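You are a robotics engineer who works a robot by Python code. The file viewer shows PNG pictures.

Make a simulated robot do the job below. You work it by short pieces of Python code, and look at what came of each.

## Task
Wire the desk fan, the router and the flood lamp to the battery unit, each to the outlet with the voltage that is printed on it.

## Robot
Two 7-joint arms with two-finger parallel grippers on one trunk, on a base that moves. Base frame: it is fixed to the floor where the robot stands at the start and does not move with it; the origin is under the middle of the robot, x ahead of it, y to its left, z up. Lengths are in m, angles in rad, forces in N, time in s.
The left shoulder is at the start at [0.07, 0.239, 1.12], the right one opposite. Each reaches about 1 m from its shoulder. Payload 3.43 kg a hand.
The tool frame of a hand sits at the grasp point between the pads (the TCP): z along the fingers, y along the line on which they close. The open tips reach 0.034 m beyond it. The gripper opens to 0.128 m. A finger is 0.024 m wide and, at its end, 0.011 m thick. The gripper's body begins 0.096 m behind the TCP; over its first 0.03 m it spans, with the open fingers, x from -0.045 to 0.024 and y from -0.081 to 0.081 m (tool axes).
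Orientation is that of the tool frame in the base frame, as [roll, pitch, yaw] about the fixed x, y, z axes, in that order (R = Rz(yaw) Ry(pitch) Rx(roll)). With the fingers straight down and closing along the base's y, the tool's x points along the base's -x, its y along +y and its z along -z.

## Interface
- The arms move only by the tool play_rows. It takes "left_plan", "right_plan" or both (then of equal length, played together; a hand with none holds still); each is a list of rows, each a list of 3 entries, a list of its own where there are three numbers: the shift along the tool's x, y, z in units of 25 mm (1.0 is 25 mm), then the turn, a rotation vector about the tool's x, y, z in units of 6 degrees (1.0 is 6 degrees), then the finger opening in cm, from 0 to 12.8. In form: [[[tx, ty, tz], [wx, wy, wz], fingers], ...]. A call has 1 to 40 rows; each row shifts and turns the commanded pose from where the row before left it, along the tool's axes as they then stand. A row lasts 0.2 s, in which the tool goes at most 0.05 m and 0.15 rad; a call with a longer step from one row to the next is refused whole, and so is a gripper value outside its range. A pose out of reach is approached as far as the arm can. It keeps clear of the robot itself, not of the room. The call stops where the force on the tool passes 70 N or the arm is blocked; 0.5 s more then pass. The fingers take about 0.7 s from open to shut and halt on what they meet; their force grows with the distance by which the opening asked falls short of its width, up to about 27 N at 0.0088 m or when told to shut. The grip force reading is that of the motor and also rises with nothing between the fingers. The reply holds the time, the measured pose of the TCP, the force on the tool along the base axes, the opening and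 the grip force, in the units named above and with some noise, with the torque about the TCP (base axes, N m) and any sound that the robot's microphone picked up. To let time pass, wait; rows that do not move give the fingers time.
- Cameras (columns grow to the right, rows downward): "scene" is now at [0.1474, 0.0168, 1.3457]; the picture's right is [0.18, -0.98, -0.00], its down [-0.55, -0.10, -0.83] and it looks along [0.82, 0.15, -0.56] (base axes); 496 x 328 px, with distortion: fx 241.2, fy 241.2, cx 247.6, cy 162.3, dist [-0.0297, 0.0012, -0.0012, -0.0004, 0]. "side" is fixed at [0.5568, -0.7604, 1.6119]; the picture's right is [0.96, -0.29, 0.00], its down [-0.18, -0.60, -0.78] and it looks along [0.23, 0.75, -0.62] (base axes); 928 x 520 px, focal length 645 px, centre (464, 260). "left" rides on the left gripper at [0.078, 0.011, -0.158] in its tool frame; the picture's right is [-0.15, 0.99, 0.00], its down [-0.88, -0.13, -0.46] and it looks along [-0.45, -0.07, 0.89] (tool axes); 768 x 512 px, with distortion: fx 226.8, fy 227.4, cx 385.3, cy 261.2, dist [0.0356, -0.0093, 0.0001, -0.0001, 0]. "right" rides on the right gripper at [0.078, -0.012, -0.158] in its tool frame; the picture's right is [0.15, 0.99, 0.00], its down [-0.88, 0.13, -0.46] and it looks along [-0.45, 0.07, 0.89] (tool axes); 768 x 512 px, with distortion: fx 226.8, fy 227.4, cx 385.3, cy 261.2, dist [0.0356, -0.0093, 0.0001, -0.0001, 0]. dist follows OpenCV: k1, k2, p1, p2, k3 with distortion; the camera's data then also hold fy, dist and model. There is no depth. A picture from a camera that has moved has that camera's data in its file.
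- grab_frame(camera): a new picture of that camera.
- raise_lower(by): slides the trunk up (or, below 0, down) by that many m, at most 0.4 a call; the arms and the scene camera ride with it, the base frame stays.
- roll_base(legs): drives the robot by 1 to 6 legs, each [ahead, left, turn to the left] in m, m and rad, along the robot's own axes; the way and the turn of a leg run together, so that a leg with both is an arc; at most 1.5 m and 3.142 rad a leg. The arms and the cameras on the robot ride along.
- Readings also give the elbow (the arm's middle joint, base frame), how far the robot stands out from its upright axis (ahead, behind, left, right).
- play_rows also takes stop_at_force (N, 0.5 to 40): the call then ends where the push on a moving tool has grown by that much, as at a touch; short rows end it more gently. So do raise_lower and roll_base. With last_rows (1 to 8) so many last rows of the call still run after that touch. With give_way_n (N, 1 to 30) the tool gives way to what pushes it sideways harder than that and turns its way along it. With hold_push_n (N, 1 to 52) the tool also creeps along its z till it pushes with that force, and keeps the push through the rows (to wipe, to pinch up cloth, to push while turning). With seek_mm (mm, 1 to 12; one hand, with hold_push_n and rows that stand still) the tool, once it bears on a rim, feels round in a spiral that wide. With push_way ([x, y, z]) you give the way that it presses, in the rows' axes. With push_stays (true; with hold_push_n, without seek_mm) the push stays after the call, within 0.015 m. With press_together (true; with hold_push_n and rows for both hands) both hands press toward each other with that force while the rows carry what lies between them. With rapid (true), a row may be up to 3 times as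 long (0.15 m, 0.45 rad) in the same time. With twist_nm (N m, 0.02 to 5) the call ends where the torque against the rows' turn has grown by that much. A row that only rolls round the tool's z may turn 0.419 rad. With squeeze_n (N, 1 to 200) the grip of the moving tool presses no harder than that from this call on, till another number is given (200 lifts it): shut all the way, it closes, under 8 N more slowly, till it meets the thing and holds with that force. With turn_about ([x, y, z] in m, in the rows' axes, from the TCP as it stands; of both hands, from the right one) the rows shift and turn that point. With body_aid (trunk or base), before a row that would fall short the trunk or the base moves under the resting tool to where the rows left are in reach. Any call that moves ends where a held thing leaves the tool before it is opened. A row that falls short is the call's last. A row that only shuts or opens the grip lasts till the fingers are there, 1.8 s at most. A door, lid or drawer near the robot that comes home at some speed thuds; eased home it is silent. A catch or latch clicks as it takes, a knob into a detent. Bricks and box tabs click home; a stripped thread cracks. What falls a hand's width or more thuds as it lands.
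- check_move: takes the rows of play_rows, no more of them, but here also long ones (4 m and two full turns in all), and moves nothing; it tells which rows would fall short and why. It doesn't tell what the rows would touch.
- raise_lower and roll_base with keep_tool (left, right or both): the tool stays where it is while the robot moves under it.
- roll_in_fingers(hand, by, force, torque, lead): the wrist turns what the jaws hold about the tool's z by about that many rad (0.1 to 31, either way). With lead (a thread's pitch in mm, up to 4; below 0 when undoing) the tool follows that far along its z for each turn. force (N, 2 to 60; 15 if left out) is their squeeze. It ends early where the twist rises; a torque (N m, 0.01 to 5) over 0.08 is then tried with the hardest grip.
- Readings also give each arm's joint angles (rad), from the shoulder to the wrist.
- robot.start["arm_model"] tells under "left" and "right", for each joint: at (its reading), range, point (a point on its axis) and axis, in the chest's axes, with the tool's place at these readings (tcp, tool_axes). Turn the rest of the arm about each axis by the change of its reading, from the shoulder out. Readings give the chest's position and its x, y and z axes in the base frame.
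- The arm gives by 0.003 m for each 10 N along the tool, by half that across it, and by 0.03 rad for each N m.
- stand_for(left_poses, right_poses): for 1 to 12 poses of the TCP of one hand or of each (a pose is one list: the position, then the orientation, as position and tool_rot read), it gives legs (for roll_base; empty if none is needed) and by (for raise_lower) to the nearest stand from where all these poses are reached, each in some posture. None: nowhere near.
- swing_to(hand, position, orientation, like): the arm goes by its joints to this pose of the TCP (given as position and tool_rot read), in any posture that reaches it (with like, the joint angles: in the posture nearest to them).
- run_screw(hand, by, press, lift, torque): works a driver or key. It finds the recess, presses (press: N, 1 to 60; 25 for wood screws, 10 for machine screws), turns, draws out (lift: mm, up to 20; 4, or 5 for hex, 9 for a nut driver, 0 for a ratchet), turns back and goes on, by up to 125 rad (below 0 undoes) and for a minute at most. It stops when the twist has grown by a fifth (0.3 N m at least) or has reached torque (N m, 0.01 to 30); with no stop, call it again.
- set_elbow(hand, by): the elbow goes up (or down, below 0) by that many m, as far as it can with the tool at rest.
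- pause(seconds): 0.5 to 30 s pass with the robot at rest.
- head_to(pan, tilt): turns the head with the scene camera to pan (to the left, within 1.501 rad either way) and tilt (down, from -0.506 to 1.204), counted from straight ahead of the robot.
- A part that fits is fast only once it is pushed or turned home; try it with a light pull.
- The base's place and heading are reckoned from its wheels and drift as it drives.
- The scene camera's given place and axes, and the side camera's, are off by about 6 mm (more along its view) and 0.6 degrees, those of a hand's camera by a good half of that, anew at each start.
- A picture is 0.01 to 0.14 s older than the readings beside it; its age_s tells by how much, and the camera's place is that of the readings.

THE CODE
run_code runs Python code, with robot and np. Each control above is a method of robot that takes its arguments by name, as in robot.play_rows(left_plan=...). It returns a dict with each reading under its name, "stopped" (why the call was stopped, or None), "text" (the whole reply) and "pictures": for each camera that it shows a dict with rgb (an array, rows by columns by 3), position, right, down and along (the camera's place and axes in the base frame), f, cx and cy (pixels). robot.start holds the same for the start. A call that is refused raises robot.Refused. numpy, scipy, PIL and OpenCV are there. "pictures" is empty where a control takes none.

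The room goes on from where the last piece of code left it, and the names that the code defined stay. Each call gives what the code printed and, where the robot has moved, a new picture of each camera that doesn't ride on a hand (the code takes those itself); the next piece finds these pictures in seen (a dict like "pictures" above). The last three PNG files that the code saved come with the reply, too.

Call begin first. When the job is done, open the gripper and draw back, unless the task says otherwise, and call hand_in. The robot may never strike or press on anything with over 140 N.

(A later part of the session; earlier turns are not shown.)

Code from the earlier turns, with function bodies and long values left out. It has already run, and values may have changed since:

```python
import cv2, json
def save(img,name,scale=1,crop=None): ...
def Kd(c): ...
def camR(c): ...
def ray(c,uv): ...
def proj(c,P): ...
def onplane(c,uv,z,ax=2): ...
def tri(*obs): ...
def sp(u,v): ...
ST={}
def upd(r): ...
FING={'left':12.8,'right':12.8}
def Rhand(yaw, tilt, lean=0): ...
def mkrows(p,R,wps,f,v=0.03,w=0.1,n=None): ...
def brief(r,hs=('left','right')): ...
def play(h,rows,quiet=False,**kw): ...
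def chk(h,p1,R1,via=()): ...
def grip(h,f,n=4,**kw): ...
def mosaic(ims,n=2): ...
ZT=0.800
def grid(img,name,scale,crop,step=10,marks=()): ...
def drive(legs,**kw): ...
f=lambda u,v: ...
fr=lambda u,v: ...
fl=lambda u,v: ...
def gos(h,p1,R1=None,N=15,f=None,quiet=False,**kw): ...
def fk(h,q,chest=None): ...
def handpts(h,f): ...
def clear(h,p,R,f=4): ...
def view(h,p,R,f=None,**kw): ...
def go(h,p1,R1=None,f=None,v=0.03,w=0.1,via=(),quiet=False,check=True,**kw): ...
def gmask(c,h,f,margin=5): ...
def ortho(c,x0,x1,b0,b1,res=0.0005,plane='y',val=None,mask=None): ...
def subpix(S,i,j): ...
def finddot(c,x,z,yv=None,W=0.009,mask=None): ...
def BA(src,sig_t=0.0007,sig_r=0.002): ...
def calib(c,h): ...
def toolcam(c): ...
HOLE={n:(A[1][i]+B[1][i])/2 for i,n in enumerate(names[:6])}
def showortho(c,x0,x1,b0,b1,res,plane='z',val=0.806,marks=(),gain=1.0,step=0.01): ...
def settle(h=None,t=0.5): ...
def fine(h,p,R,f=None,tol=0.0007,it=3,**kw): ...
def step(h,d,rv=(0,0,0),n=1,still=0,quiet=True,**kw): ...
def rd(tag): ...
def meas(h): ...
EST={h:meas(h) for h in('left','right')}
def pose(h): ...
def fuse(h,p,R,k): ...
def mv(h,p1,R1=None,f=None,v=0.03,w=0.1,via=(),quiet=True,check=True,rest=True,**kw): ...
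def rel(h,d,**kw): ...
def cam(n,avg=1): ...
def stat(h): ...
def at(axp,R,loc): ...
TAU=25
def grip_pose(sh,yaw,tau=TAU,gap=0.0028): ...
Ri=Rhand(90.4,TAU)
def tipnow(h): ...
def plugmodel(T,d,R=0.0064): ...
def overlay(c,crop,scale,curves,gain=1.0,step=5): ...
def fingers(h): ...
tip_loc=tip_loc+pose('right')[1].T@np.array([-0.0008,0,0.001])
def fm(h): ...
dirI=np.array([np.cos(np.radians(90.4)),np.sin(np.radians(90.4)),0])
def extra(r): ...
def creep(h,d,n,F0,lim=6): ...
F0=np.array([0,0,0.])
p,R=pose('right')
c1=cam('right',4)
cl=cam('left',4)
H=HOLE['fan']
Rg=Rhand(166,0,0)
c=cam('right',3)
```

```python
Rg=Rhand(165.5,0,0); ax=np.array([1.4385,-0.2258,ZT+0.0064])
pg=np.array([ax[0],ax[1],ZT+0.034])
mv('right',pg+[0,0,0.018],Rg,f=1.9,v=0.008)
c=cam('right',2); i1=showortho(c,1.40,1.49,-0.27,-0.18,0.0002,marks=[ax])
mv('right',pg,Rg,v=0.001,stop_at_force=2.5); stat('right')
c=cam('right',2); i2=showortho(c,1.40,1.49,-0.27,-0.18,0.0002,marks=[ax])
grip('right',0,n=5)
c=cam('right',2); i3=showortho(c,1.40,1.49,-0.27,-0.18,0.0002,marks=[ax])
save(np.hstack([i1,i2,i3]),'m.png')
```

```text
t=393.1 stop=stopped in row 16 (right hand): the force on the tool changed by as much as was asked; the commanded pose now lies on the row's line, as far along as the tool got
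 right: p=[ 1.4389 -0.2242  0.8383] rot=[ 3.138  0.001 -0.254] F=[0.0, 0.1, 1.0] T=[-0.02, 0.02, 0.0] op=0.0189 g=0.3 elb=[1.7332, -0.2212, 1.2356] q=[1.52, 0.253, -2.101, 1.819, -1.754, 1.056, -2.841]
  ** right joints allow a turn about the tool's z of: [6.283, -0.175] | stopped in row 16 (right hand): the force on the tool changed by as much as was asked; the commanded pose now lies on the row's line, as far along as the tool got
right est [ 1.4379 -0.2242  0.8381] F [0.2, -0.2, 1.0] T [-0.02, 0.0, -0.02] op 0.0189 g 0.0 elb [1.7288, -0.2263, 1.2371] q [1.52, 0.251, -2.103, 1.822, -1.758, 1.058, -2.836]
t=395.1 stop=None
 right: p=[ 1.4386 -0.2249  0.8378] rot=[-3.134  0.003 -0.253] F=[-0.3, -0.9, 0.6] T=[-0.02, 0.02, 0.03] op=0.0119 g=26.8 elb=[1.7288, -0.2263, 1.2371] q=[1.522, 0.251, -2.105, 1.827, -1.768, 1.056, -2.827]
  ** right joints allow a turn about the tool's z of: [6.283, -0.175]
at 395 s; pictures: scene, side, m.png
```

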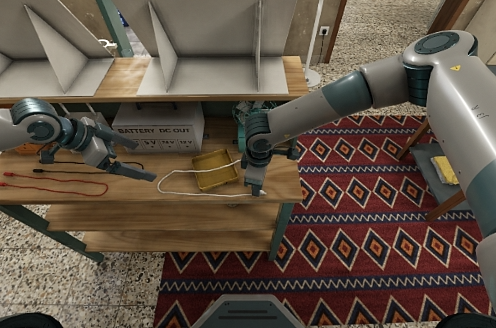

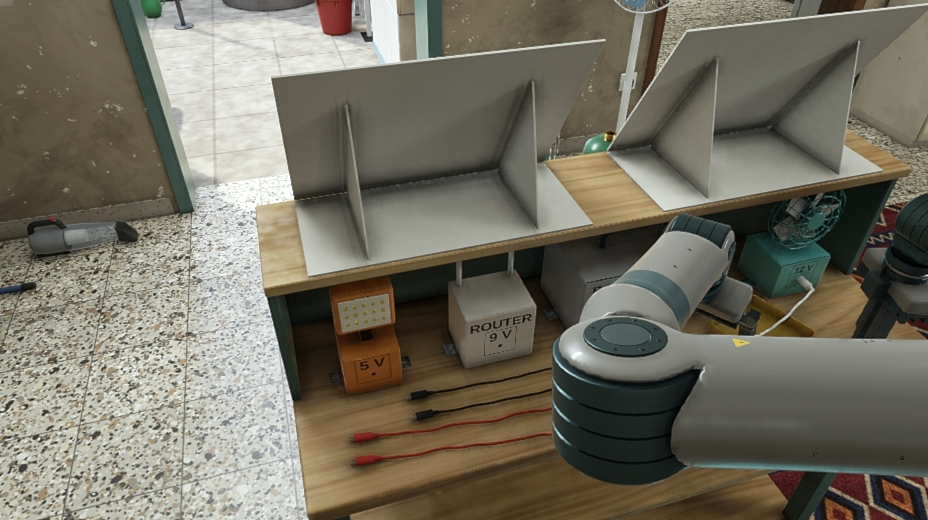

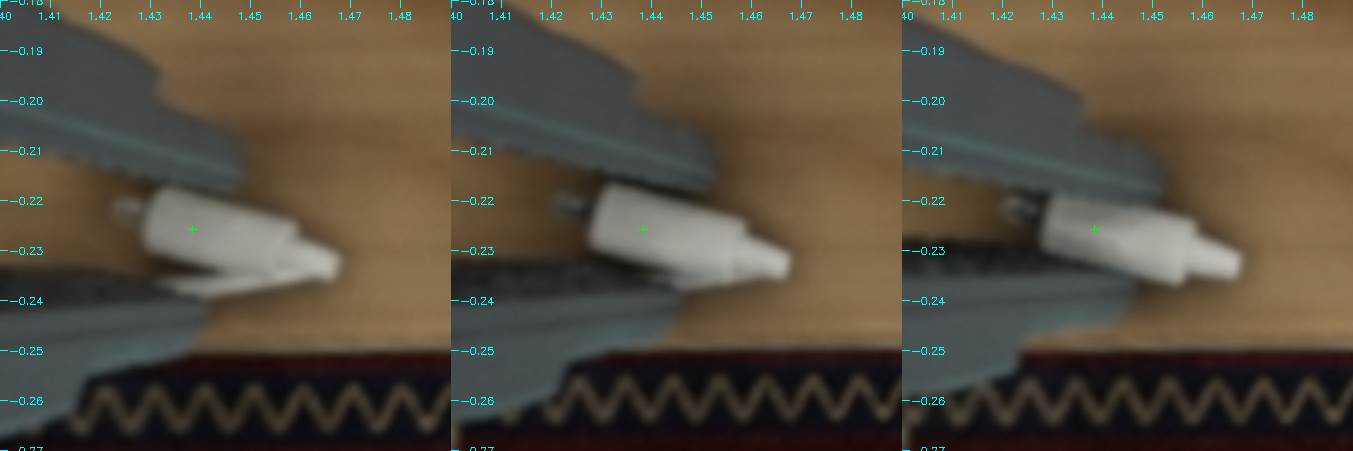

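```python
p,R=pose('right'); z=p[2]
mv('right',[1.455,-0.18,z+0.008],Rhand(90,0),via=[(p+[0,0,0.01],R),([1.448,-0.20,z+0.01],Rhand(128,0))],v=0.008,w=0.07)
rel('right',[0,0,-0.012],v=0.001,stop_at_force=2.5)
grip('right',2.2,n=4)
rel('right',[0,0,0.03],v=0.008)
mv('right',[1.455,-0.205,0.875],Rhand(90,20))
c=cam('right',3)
save(showortho(c,1.39,1.52,-0.26,-0.13,0.0002),'m.png'); stat('right')
```

```text
t=403.5 stop=stopped in row 13 (right hand): the force on the tool changed by as much as was asked; the commanded pose now lies on the row's line, as far along as the tool got
 right: p=[ 1.457  -0.1805  0.8388] rot=[-3.138  0.007 -1.566] F=[-0.7, -0.3, 0.8] T=[-0.04, 0.0, 0.0] op=0.0114 g=27.5 elb=[1.7536, -0.2295, 1.2101] q=[1.463, 0.309, -1.993, 1.716, -1.749, 1.143, -1.684]
  ** right joints allow a turn about the tool's z of: [5.061, -1.396] | stopped in row 13 (right hand): the force on the tool changed by as much as was asked; the commanded pose now lies on the row's line, as far along as the tool got
t=405.2 stop=None
 right: p=[ 1.4569 -0.1804  0.8385] rot=[-3.136  0.002 -1.566] F=[1.0, 0.4, -0.2] T=[0.01, -0.04, 0.0] op=0.0216 g=0.0 elb=[1.7536, -0.2295, 1.2101] q=[1.461, 0.307, -1.993, 1.71, -1.742, 1.145, -1.691]
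  ** right joints allow a turn about the tool's z of: [5.061, -1.396]
right est [ 1.454  -0.2058  0.8755] F [0.9, 0.0, -0.1] T [0.01, 0.01, -0.01] op 0.0216 g 0.0 elb [1.757, -0.2307, 1.232] q [1.499, 0.316, -2.054, 2.044, -2.224, 1.262, -1.213]
at 409 s; pictures: scene, side, m.png
```

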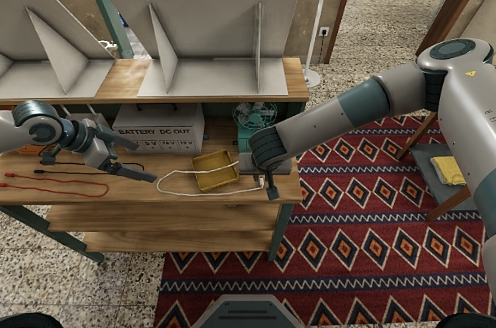

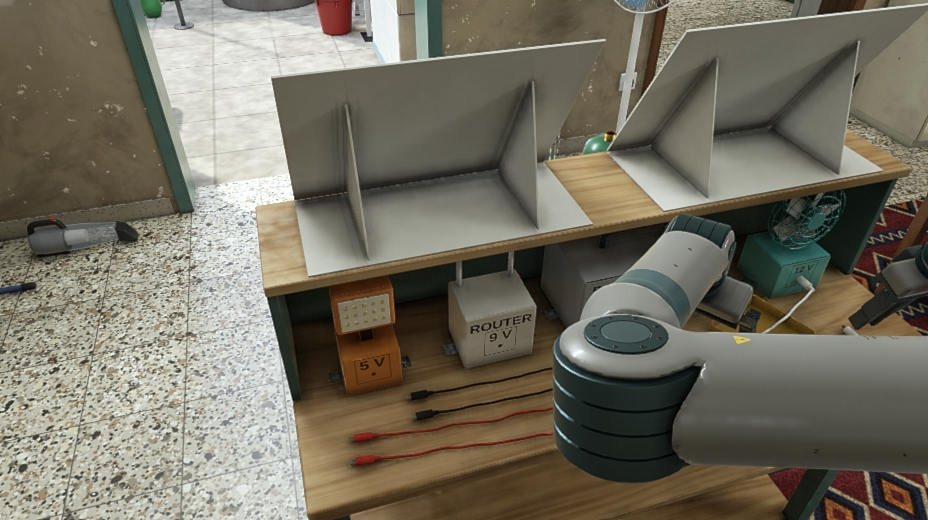

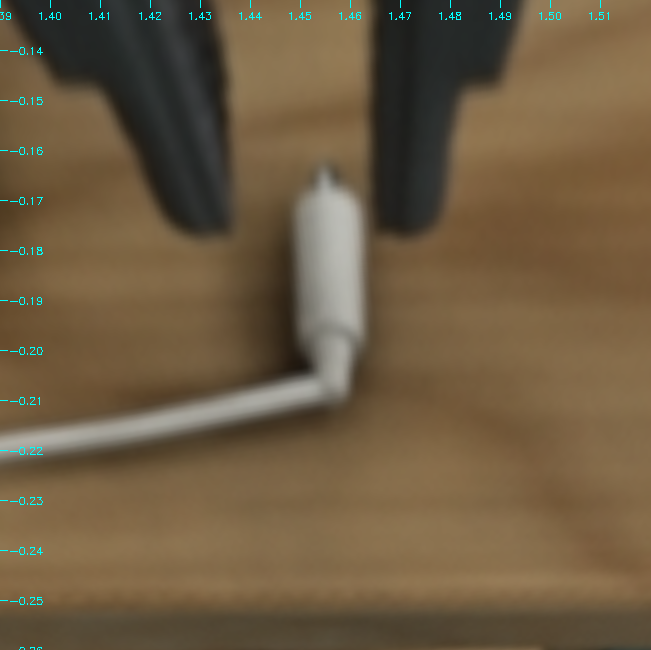

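```python
def dvec_(yaw): return np.array([np.cos(np.radians(yaw)),np.sin(np.radians(yaw)),0])
def take(h,sh,yaw,gap=0.0033,op=2.2,tau=TAU,gain=1.0):
    pg,Rg=grip_pose(sh,yaw,tau,gap); print(clear(h,pg,Rg,op))
    mv(h,pg-0.018*Rg[:,2],Rg,f=op,v=0.012)
    box=(sh[0]-0.045,sh[0]+0.045,sh[1]-0.05,sh[1]+0.04)
    c=cam(h,2); i1=showortho(c,*box,0.0002,marks=[sh],gain=gain)
    r=mv(h,pg+0.003*Rg[:,2],Rg,v=0.001,stop_at_force=2.5); stat(h); print('aim',pg)
    p,R=pose(h); EST[h]=(0.5*(p+pg+Rg[:,2]*((p-pg)@Rg[:,2])),R)
    c=cam(h,2); T=np.array([sh[0],sh[1],ZT+0.0064])+dvec_(yaw)*0.0085
    i2=showortho(c,*box,0.0002,marks=[sh],gain=gain)
    i3=overlay(c,(360,215,410,265),9,plugmodel(T,dvec_(yaw)),gain)
    save(np.hstack([i1[:450,:450],i2[:450,:450],i3]),'m.png')
take('right',(1.4557,-0.173),91.5)
```

```text
{'fing_y': np.float64(0.1087), 'fing_z': np.float64(0.0), 'body_y': np.float64(0.1253), 'body_z': np.float64(0.1102)}
t=414.9 stop=stopped in row 21 (right hand): the force on the tool changed by as much as was asked; the commanded pose now lies on the row's line, as far along as the tool got
 right: p=[ 1.4575 -0.2     0.8354] rot=[ 3.14   0.436 -1.547] F=[-0.6, -0.2, 0.2] T=[-0.02, -0.02, 0.0] op=0.0216 g=0.1 elb=[1.758, -0.2374, 1.1992] q=[1.422, 0.311, -2.112, 2.019, -2.419, 1.257, -1.164]
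  ** right joints allow a turn about the tool's z of: [5.061, -2.269] | stopped in row 21 (right hand): the force on the tool changed by as much as was asked; the commanded pose now lies on the row's line, as far along as the tool got
right est [ 1.457  -0.2013  0.8351] F [-0.3, -0.5, -0.2] T [-0.02, 0.0, 0.01] op 0.0216 g 0.0 elb [1.7587, -0.235, 1.1976] q [1.422, 0.309, -2.112, 2.018, -2.417, 1.257, -1.164]
aim [ 1.4564 -0.2015  0.8359]
at 415 s; pictures: scene, side, m.png
```

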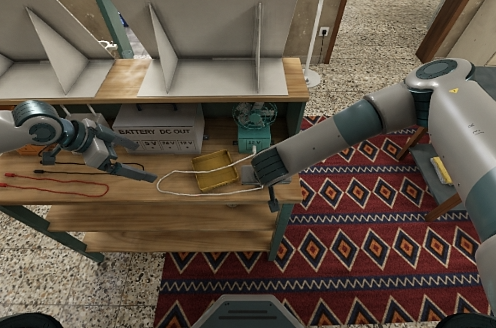

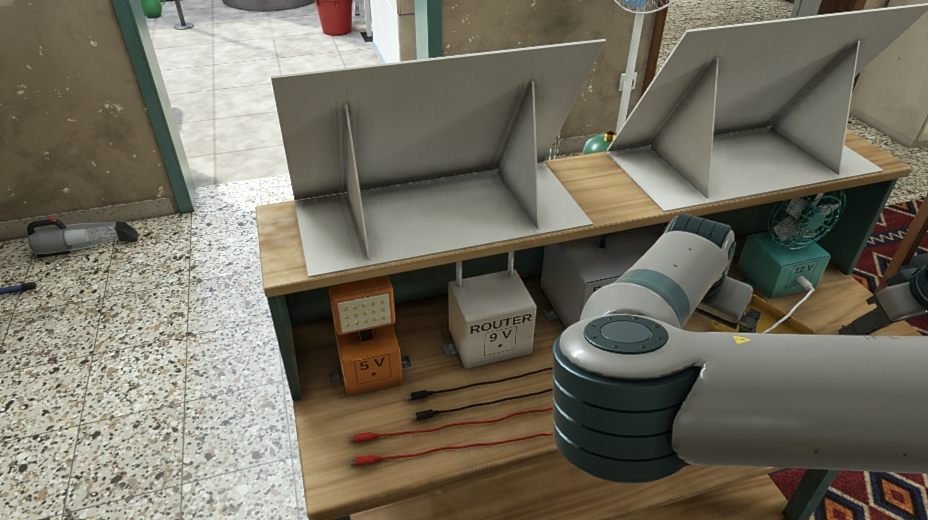

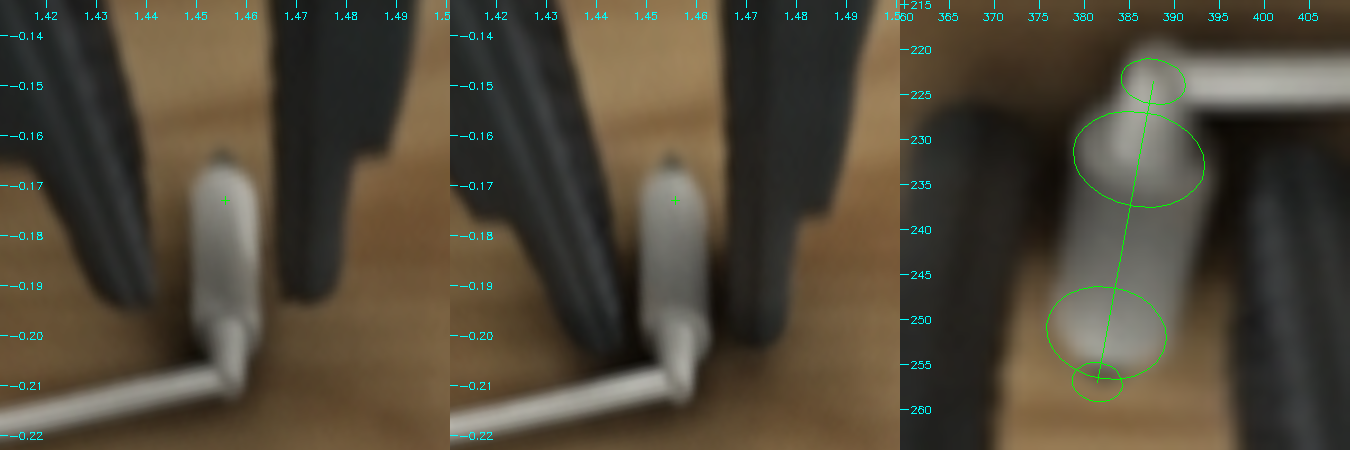

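```python
rel('right',[0,-0.0025,0.001],v=0.002)
rel('right',[0,0,-0.003],v=0.0007,stop_at_force=2.5)
grip('right',0,n=5)
c0=cam('right',3); G0=pose('right')
rel('right',[0,0,0.036],v=0.008); stat('right')
c1=cam('right',3)
def plug_in_tool(c,tip_loc,tau=TAU):
    return plugmodel(c['tp']+c['tR']@tip_loc,c['tR']@np.array([-np.cos(np.radians(tau)),0,np.sin(np.radians(tau))]))
print(tip_loc); TL1=tip_loc.copy()
save(np.hstack([overlay(c0,(360,212,410,272),12,[],1.3),overlay(c1,(360,212,410,272),12,plug_in_tool(c1,TL1),1.3)]),'m.png')
```

```text
t=418.0 stop=stopped in row 5 (right hand): the force on the tool changed by as much as was asked; the commanded pose now lies on the row's line, as far along as the tool got
 right: p=[ 1.4582 -0.2026  0.8358] rot=[ 3.14   0.436 -1.547] F=[0.9, 0.6, 0.3] T=[0.03, -0.03, -0.01] op=0.0219 g=0.1 elb=[1.7533, -0.236, 1.1966] q=[1.421, 0.311, -2.112, 2.023, -2.421, 1.26, -1.161]
  ** right joints allow a turn about the tool's z of: [5.061, -2.269] | stopped in row 5 (right hand): the force on the tool changed by as much as was asked; the commanded pose now lies on the row's line, as far along as the tool got
t=419.8 stop=None
 right: p=[ 1.4565 -0.2026  0.8363] rot=[ 3.139  0.437 -1.548] F=[-0.2, -0.4, 0.1] T=[-0.03, 0.02, 0.0] op=0.0112 g=26.8 elb=[1.7533, -0.236, 1.1966] q=[1.421, 0.311, -2.112, 2.026, -2.424, 1.262, -1.157]
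  ** right joints allow a turn about the tool's z of: [5.061, -2.269]
right est [ 1.4571 -0.2029  0.8721] F [0.7, -0.2, 0.3] T [-0.01, -0.01, 0.0] op 0.0112 g 26.8 elb [1.7633, -0.2329, 1.2238] q [1.478, 0.323, -2.079, 2.08, -2.361, 1.293, -1.166]
[-0.0205  0.0008  0.0414]
at 422 s; pictures: scene, side, m.png
```

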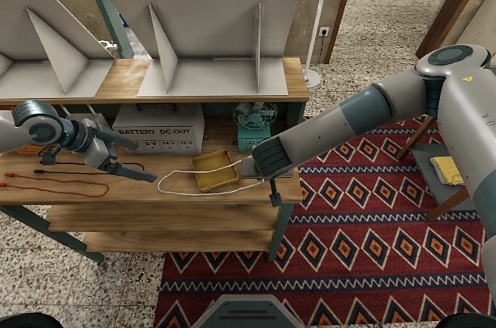

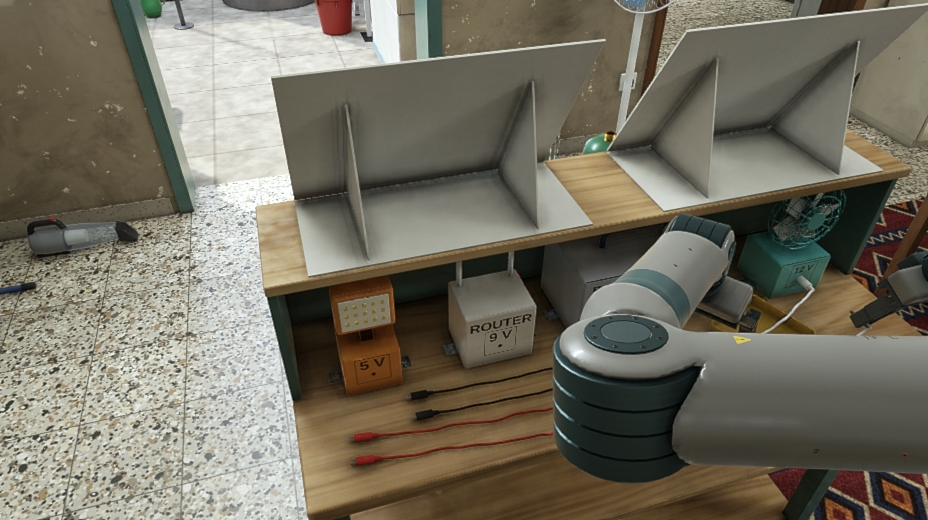

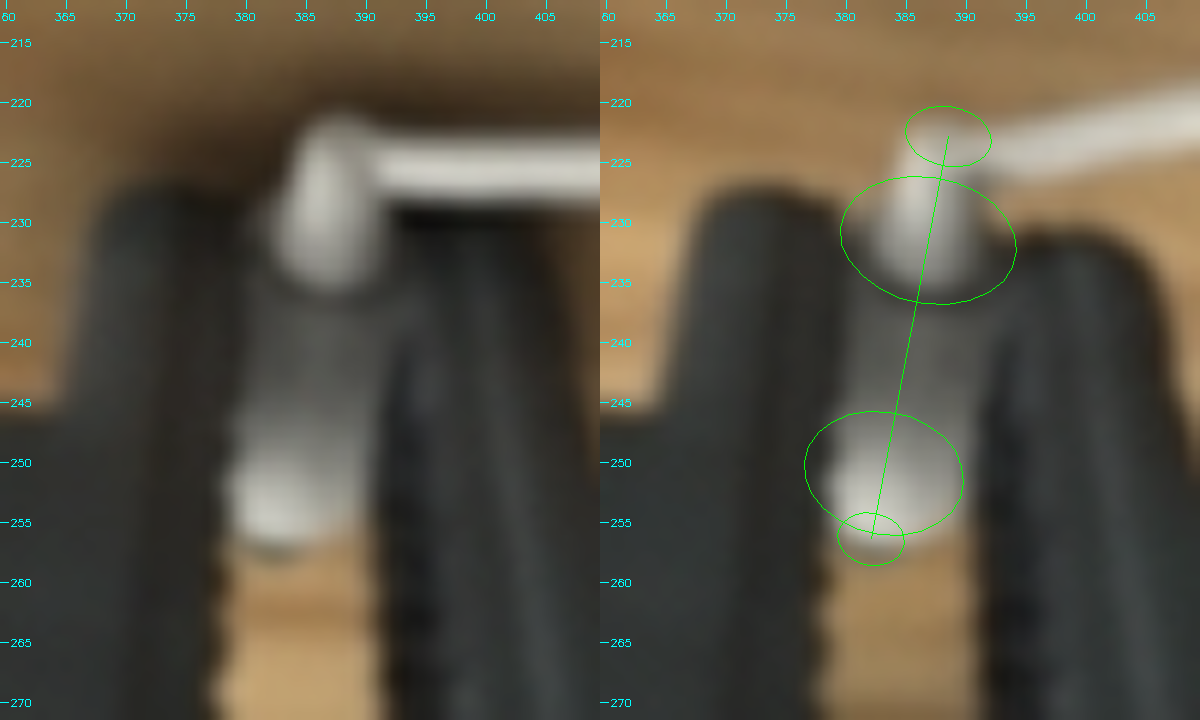

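```python
dT=np.array([-np.cos(np.radians(TAU)),0,np.sin(np.radians(TAU))])
tip_loc=TL1+0.0015*dT+np.array([0,-0.0002,0])
mv('left',[1.01,-0.18,0.90],Rhand(20,35))
ims=[]
for p in ([1.37,-0.20,0.885],[1.29,-0.19,0.885],[1.21,-0.17,0.885]):
    mv('right',p,Ri,v=0.01)
    ims.append(grid(cam('scene')['rgb'],None,4,(80,100,300,230)))
cl=cam('left',2)
ims.append(cv2.resize(cl['rgb'][40:340,130:640],(880,520)))
save(mosaic(ims),'m.png'); stat('right')
```

```text
dev mm [-0.6944 -1.9714 -2.381 ]
right est [ 1.2104 -0.1694  0.8847] F [0.1, 0.5, 0.1] T [0.0, 0.0, 0.02] op 0.0112 g 26.5 elb [1.5326, -0.2412, 1.2022] q [1.414, -0.211, -1.918, 1.468, -2.126, 1.33, -1.306]
at 433 s; pictures: scene, side, m.png
```

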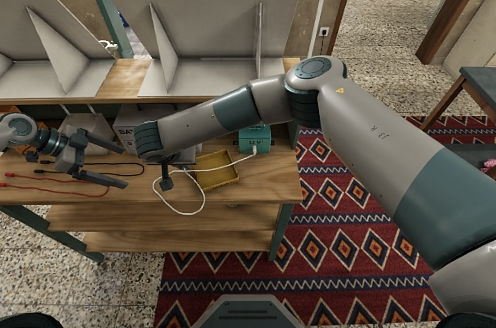

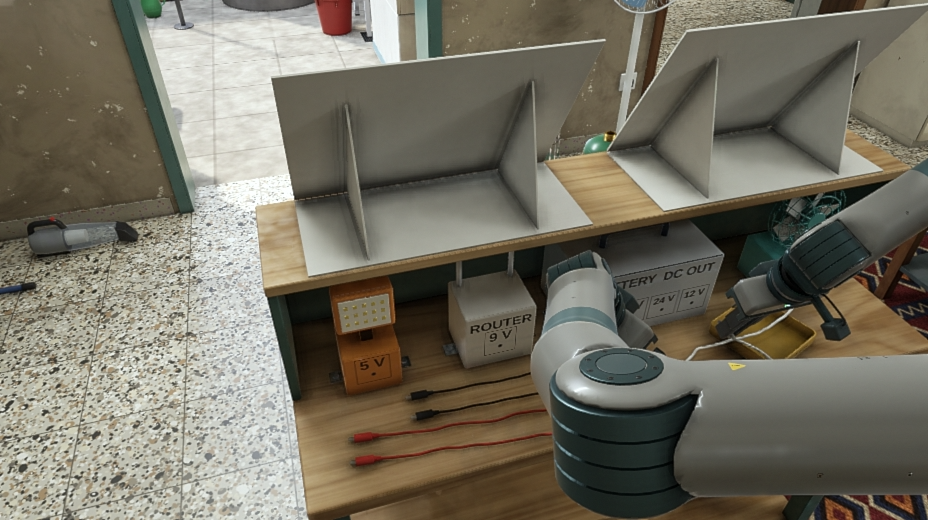

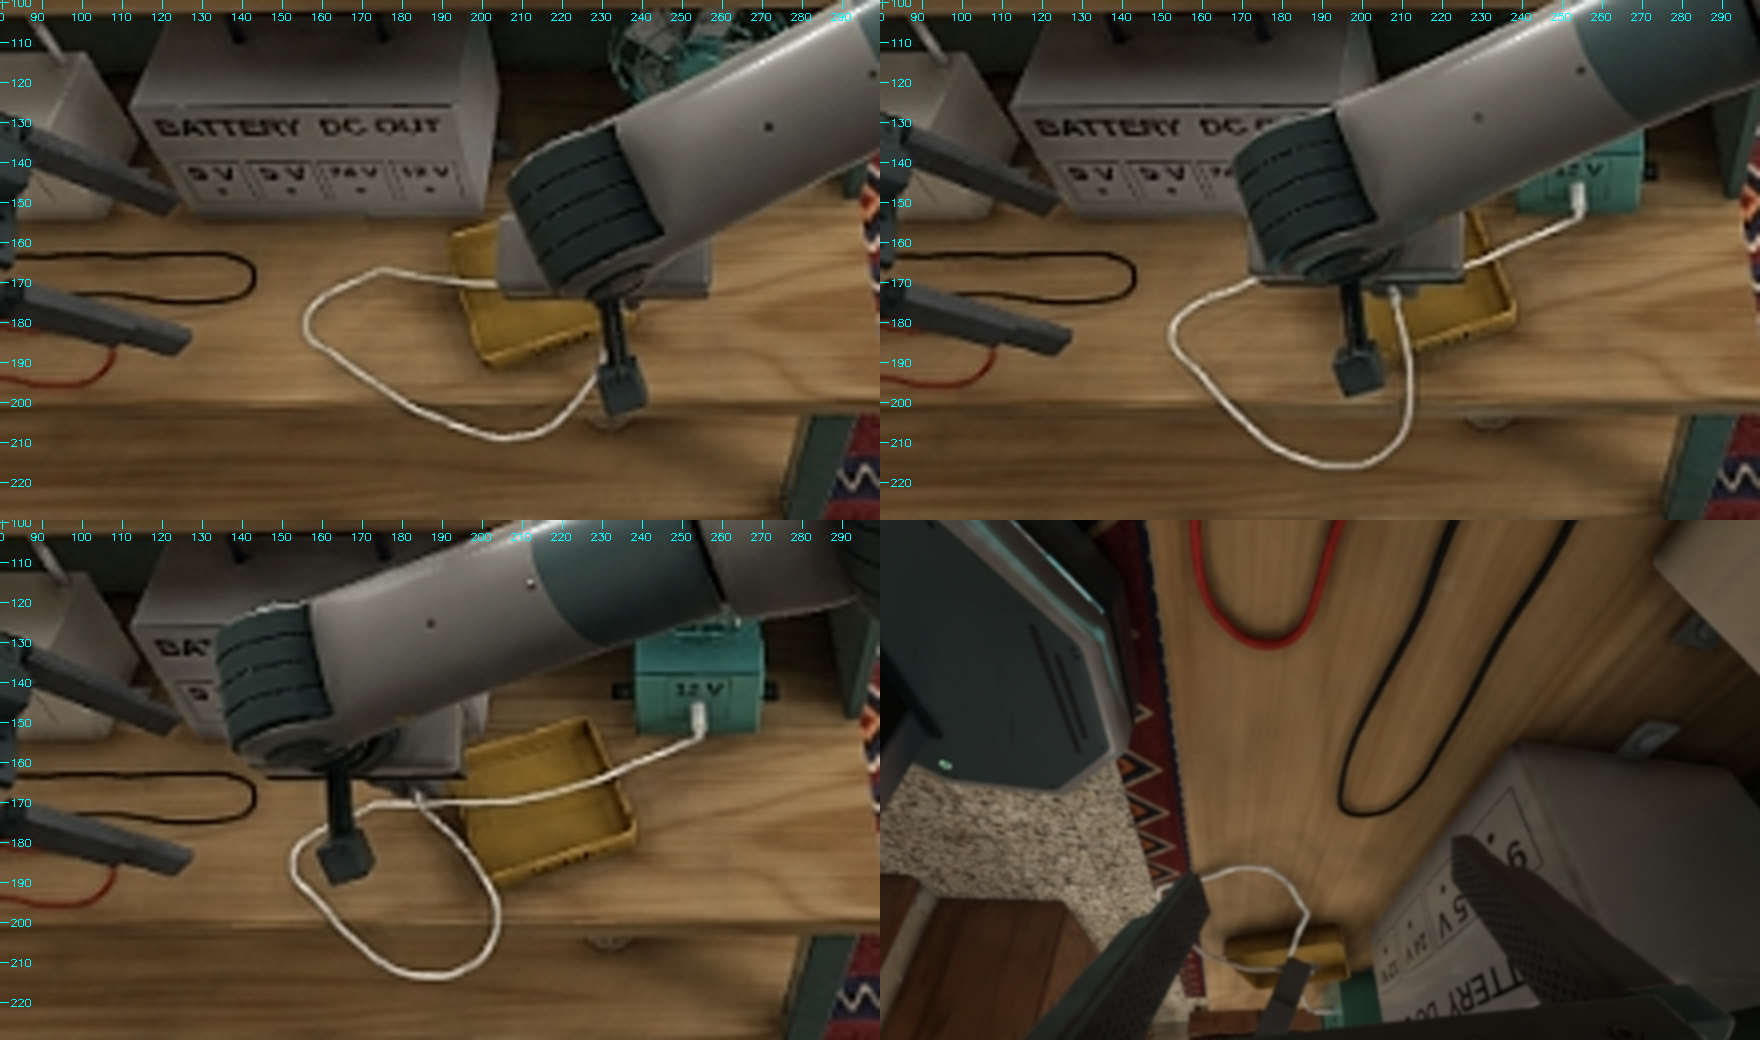

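```python
def dots(c,ns,W=0.004):
    out={}
    for n in ns:
        Hh=HOLE[n]; uv=proj(c,Hh)[0]
        if not(10<uv[0]<758 and 10<uv[1]<500): continue
        d=finddot(c,Hh[0],Hh[2],Hh[1],W=W)
        if d: out[n]=((d[1]-Hh)*1000).round(2)
    return out
H=HOLE['b12']
mv('right',H+[0,-0.02,0.003]-Ri@tip_loc,Ri,v=0.008)
mv('right',H+[0,-0.006,0]-Ri@tip_loc,Ri,v=0.004); stat('right')
def check(h,o,ns):
    c1=cam(h,4); T=tipnow(h); print(h,dots(c1,ns))
    u,v=proj(c1,T)[0].astype(int); ims=[overlay(c1,(u-25,v-35,u+25,v+20),14,plug_in_tool(c1,tip_loc)[:2]+[[H+0.003*np.array([np.cos(t),0,np.sin(t)]) for t in np.linspace(0,6.3,20)]],1.8)]
    if o:
        cl=cam(o,4); print(o,dots(cl,ns)); u,v=proj(cl,T)[0].astype(int)
        ims.append(grid(np.clip(cl['rgb']*2.2,0,255).astype('u1'),None,14,(u-32,v-27,u+32,v+28),5,marks=proj(cl,[T,H,T-0.0445*dirI])))
    save(np.hstack(ims),'m.png')
check('right','left',['b9','b5','b24','b12'])
```

```text
right est [ 1.2041 -0.111   0.8695] F [-0.3, -0.1, -0.2] T [0.0, -0.01, -0.01] op 0.0112 g 26.8 elb [1.5228, -0.2438, 1.1902] q [1.384, -0.239, -1.92, 1.237, -2.093, 1.23, -1.48]
right {'b9': array([0.45, 0.  , 0.67]), 'b5': array([0.19, 0.  , 0.85])}
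left {'b24': array([-0.16,  0.  ,  1.05]), 'b12': array([-0.38,  0.  ,  1.12])}
at 437 s; pictures: scene, side, m.png
```

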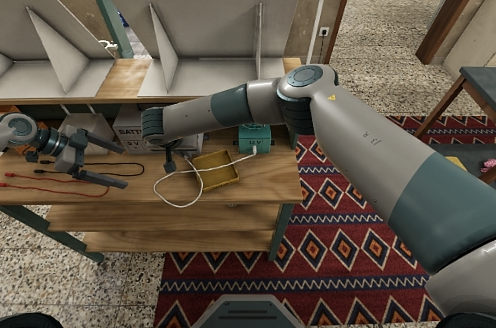

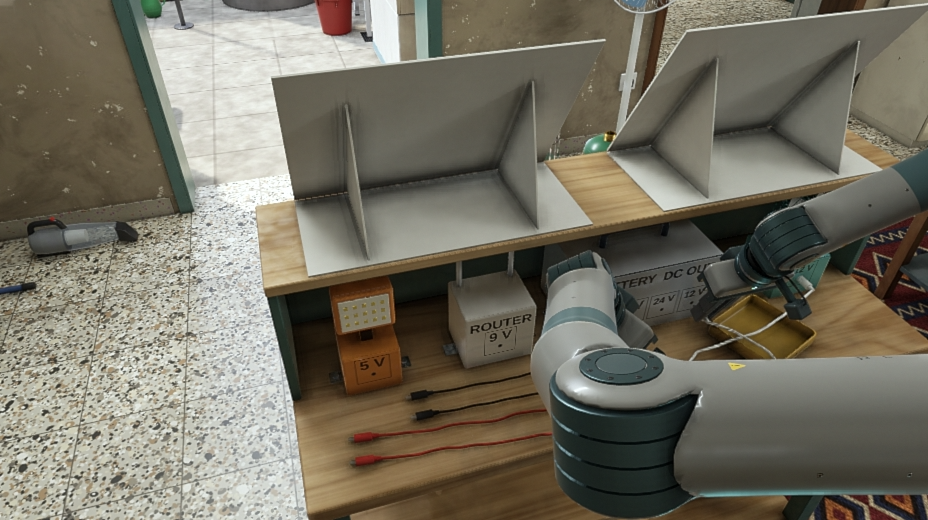

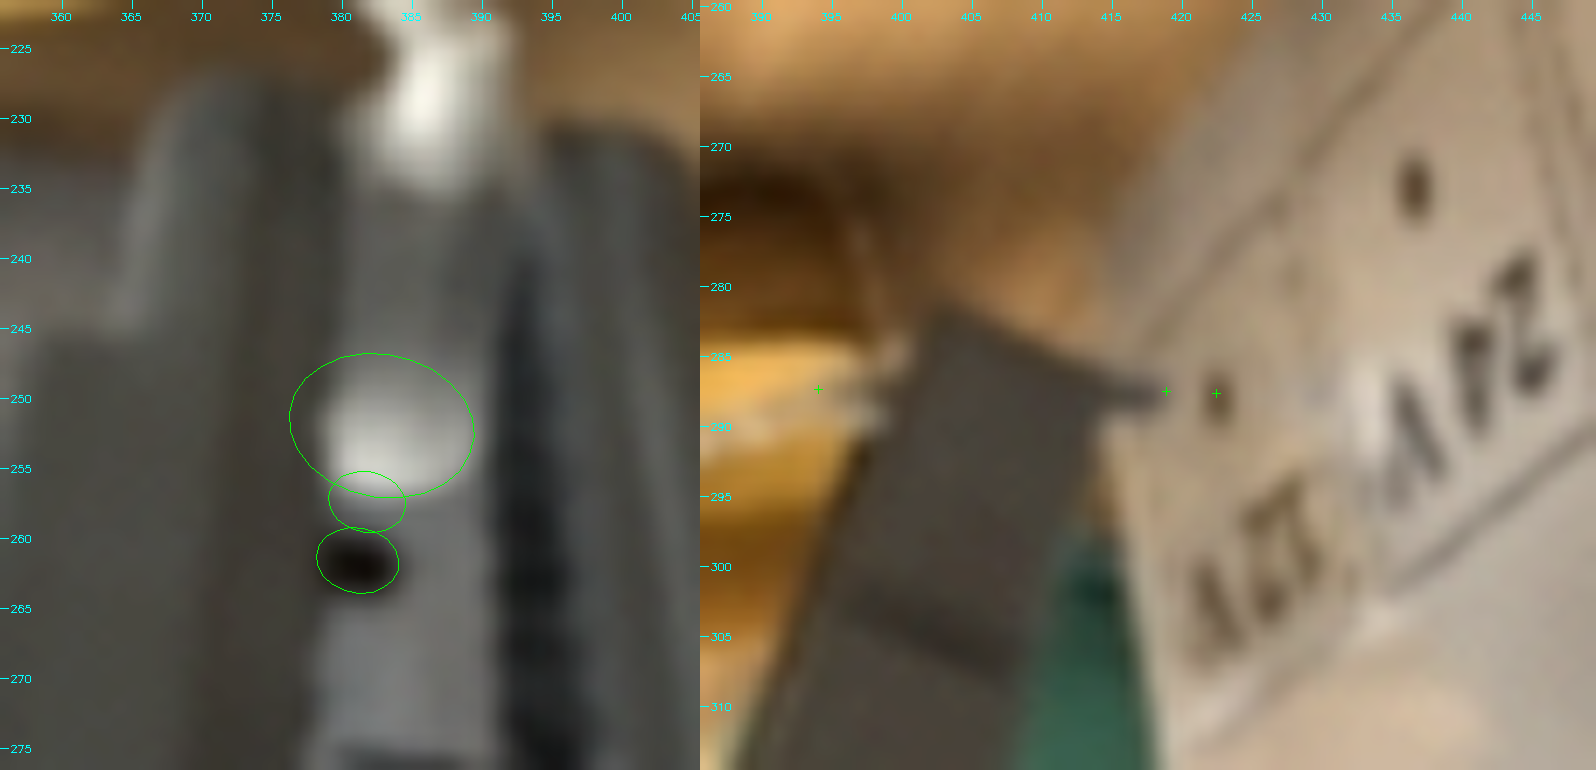

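```python
def one(h,d):
    d=np.array(d,float); p,R=pose(h)
    r=play(h,mkrows(p,R,[(p+d,R)],FING[h],n=1)+[[[0,0,0],[0,0,0],FING[h]]]*2,True); ex=extra(r); ex+=extra(settle()); EST[h]=(p+d,R)
    F=fm(h); lag=(meas(h)[0]-p-d); cmd=(tipnow(h)-H)
    print('cmd',(cmd*1000).round(1),'depth %.1f'%((cmd+lag)@dirI*1000),'F',F,'T',ST[h+'_ft_torque'],ex)
    return F,(cmd+lag)@dirI,ex,r
def insert(h,fmax=14):
    snap=False; lat=np.zeros(3)
    for i in range(30):
        F,dep,ex,r=one(h,dirI*0.001+lat)
        snap|=any('snap' in e for e in ex)
        lat=np.array([0.0002*np.sign(F[0])*(abs(F[0])>2.2),0,0.0002*np.sign(F[2])*(abs(F[2])>2.2)])
        if r['stopped']: return 'stopped'
        if not snap and -F[1]>7.5 and dep<0.003: return 'rim'
        if -F[1]>(fmax if snap else 19): return 'home' if snap else 'no snap'
def pulltest(h):
    for i in range(14):
        F,dep,ex,r=one(h,-dirI*(0.002 if fm(h)[1]<-5 else 0.0008))
        if F[1]>2.2: break
    one(h,dirI*0.0035); one(h,dirI*0.001); one(h,-dirI*0.003)
rel('right',[0,0.003,0.0002],v=0.002)
res=insert('right'); print(res)
if res=='home': pulltest('right')
check('right','left',[])
```

```text
cmd [ 0.2 -2.5 -0.2] depth -1.7 F [-0.8  0.4 -0.1] T [0.05, -0.01, 0.04] []
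cmd [ 0.2 -1.5 -0.2] depth -0.5 F [0.3 0.  0. ] T [0.01, 0.02, 0.0] []
cmd [ 0.2 -0.5 -0.2] depth -0.2 F [-0.4  0.5  0.7] T [0.03, 0.0, 0.01] []
cmd [ 0.2  0.5 -0.2] depth 0.3 F [ 2.5  0.4 -1.7] T [-0.06, -0.05, -0.08] []
cmd [ 0.4  1.5 -0.2] depth 1.1 F [ 1.9 -1.8 -2.2] T [-0.11, -0.1, -0.07] []
cmd [ 0.3  2.5 -0.2] depth 2.1 F [ 3.  -2.4 -1.5] T [-0.16, -0.14, -0.12] []
cmd [ 0.5  3.5 -0.2] depth 3.3 F [ 2.9 -4.2 -1. ] T [-0.19, -0.14, -0.09] []
cmd [ 0.7  4.5 -0.2] depth 3.5 F [ 4.  -5.6 -1. ] T [-0.18, -0.11, -0.16] []
cmd [ 0.9  5.5 -0.2] depth 3.5 F [ 4.6 -5.8 -1.3] T [-0.16, -0.11, -0.15] []
cmd [ 1.1  6.5 -0.2] depth 4.1 F [ 2.6 -5.1 -2.5] T [-0.2, -0.07, -0.11] []
cmd [ 1.3  7.5 -0.4] depth 4.5 F [ 1.6 -6.6  0.5] T [-0.17, -0.09, -0.12] []
cmd [ 1.3  8.5 -0.4] depth 4.9 F [ 3.4 -7.2  0.6] T [-0.19, -0.11, -0.08] []
cmd [ 1.5  9.5 -0.4] depth 6.4 F [ 4.  -9.2  1.5] T [-0.22, -0.13, -0.09] []
cmd [ 1.7 10.5 -0.4] depth 6.7 F [  4.3 -10.9   0.8] T [-0.29, -0.11, -0.12] []
cmd [ 1.9 11.5 -0.4] depth 7.2 F [  3.  -10.1   0.6] T [-0.3, -0.12, -0.13] []
cmd [ 2.1 12.5 -0.4] depth 9.0 F [ 1.2 -8.4 -0.4] T [-0.23, -0.07, -0.08] ['heard: snap']
cmd [ 2.1 13.5 -0.4] depth 9.5 F [ 1.2 -8.5 -1.5] T [-0.27, -0.05, -0.07] []
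cmd [ 2.1 14.5 -0.4] depth 10.1 F [ 0.6 -7.9 -1.4] T [-0.33, 0.0, -0.03] []
cmd [ 2.1 15.5 -0.4] depth 9.9 F [  0.9 -10.7  -1.1] T [-0.33, -0.06, -0.04] []
cmd [ 2.  16.5 -0.4] depth 10.4 F [  0.4 -11.3  -1.4] T [-0.34, -0.03, -0.04] []
cmd [ 2.  17.5 -0.4] depth 10.1 F [  1.7 -14.1  -0.3] T [-0.42, -0.04, -0.09] []
home
cmd [ 2.1 15.5 -0.4] depth 9.9 F [  1.9 -10.5  -0.9] T [-0.33, -0.07, -0.09] []
cmd [ 2.1 13.5 -0.4] depth 10.1 F [ 1.  -6.6 -2.1] T [-0.25, -0.05, -0.02] []
cmd [ 2.1 11.5 -0.4] depth 9.9 F [ 0.2 -2.3 -3.2] T [-0.17, -0.03, -0.01] []
cmd [ 2.1 10.7 -0.4] depth 10.0 F [-0.9 -2.2 -2.7] T [-0.16, 0.07, 0.05] []
cmd [ 2.1  9.9 -0.4] depth 9.5 F [-2.2 -2.5 -2.3] T [-0.11, 0.08, 0.05] []
cmd [ 2.1  9.1 -0.4] depth 10.0 F [-3.1  0.5 -2.7] T [-0.05, 0.08, 0.05] []
cmd [ 2.1  8.3 -0.4] depth 9.9 F [-2.5 -0.5 -1.4] T [-0.07, 0.12, 0.07] []
cmd [ 2.1  7.5 -0.4] depth 9.3 F [-4.5  2.4 -3.1] T [-0.01, 0.08, 0.12] []
cmd [ 2.1 11.  -0.4] depth 9.6 F [-2.9 -3.1 -1.6] T [-0.13, 0.07, 0.06] []
cmd [ 2.1 12.  -0.4] depth 9.7 F [-2.2 -6.3 -0.8] T [-0.16, 0.06, 0.06] []
cmd [ 2.1  9.  -0.4] depth 9.8 F [-2.8  0.1  0.1] T [-0.03, 0.08, 0.08] []
right {}
left {}
at 477 s; pictures: scene, side, m.png
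```

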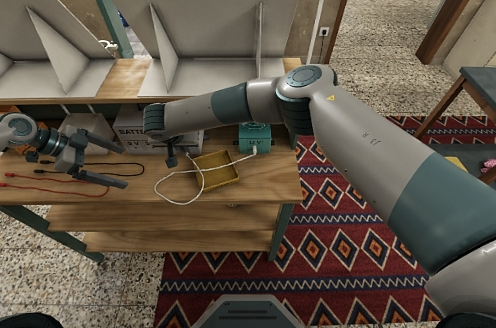

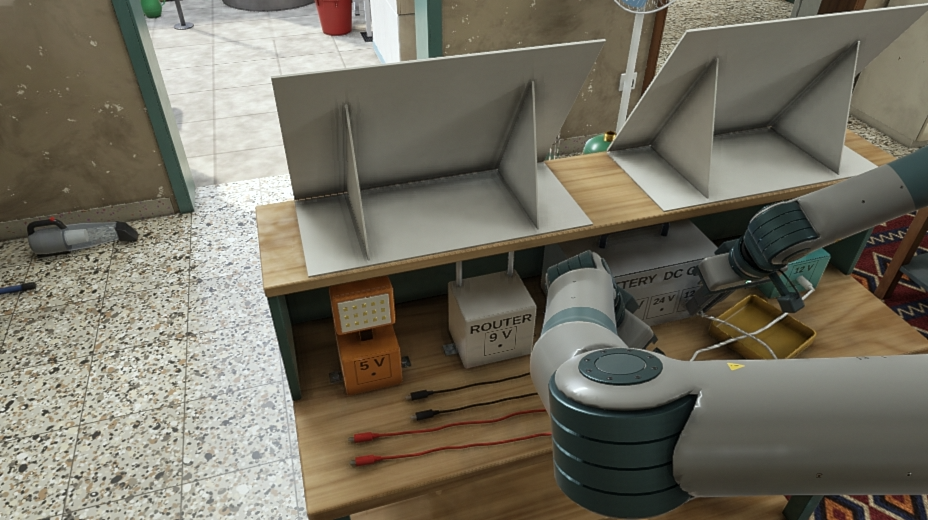

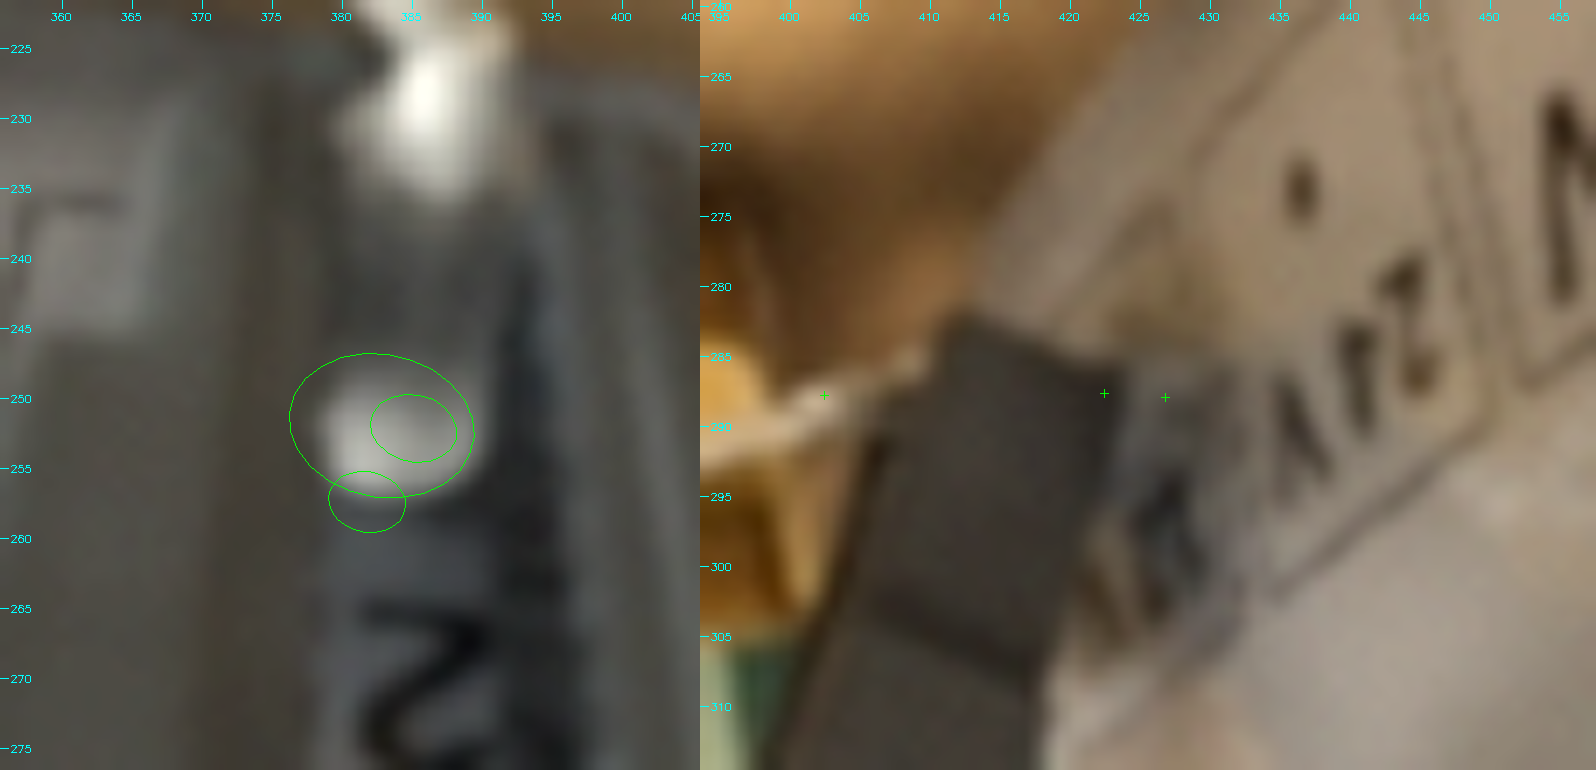

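```python
def letgo(h,op=2.2):
    F=fm(h); one(h,[np.clip(F[0]*0.0003,-0.001,0.001),0.0005,0])
    grip(h,op,n=4); p,R=pose(h)
    mv(h,p+[0,-0.002,0.0]-0.035*R[:,2],v=0.006); stat(h)
letgo('right')
mv('right',[1.21,-0.16,0.90],Rhand(90,25),f=8)
c1=cam('right',4); cl=cam('left',4)
def around(c,P,hw=35,gain=1.6,curves=()):
    u,v=proj(c,P)[0].astype(int); return overlay(c,(u-hw,v-hw,u+hw,v+hw),int(800/(2*hw)),curves,gain)
save(np.hstack([around(c1,H),around(cl,H,gain=2,curves=plugmodel(H+[0,0.0085,0],dirI)[1:3])]),'m.png')
mv('right',[1.50,-0.22,1.0],Rhand(90,25),via=[([1.25,-0.20,0.97],Rhand(90,25))])
save(cam('scene')['rgb'],'c.png',4,(0,70,330,250)); stat('right')
```

```text
cmd [ 1.3  9.5 -0.4] depth 9.2 F [-1.5  1.7  1.6] T [0.05, 0.04, 0.02] []
t=479.5 stop=None
 right: p=[ 1.2043 -0.0962  0.8692] rot=[-3.138  0.436 -1.564] F=[0.9, -0.3, 0.3] T=[-0.01, 0.02, 0.01] op=0.0221 g=0.0 elb=[1.5196, -0.2423, 1.1904] q=[1.382, -0.248, -1.918, 1.18, -2.079, 1.21, -1.527]
  ** right joints allow a turn about the tool's z of: [4.887, -1.571]
right est [ 1.2049 -0.1119  0.9013] F [0.2, -0.1, 0.3] T [0.0, 0.01, -0.02] op 0.0221 g 0.0 elb [1.5265, -0.2395, 1.2135] q [1.438, -0.227, -1.894, 1.288, -2.058, 1.267, -1.475]
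right est [ 1.5002 -0.2199  0.999 ] F [-0.4, -0.5, 0.2] T [-0.03, -0.02, 0.0] op 0.08 g 0.1 elb [1.8207, -0.2537, 1.3007] q [1.66, 0.473, -1.918, 2.302, -2.133, 1.421, -1.222]
at 487 s; pictures: scene, side, m.png, c.png
```

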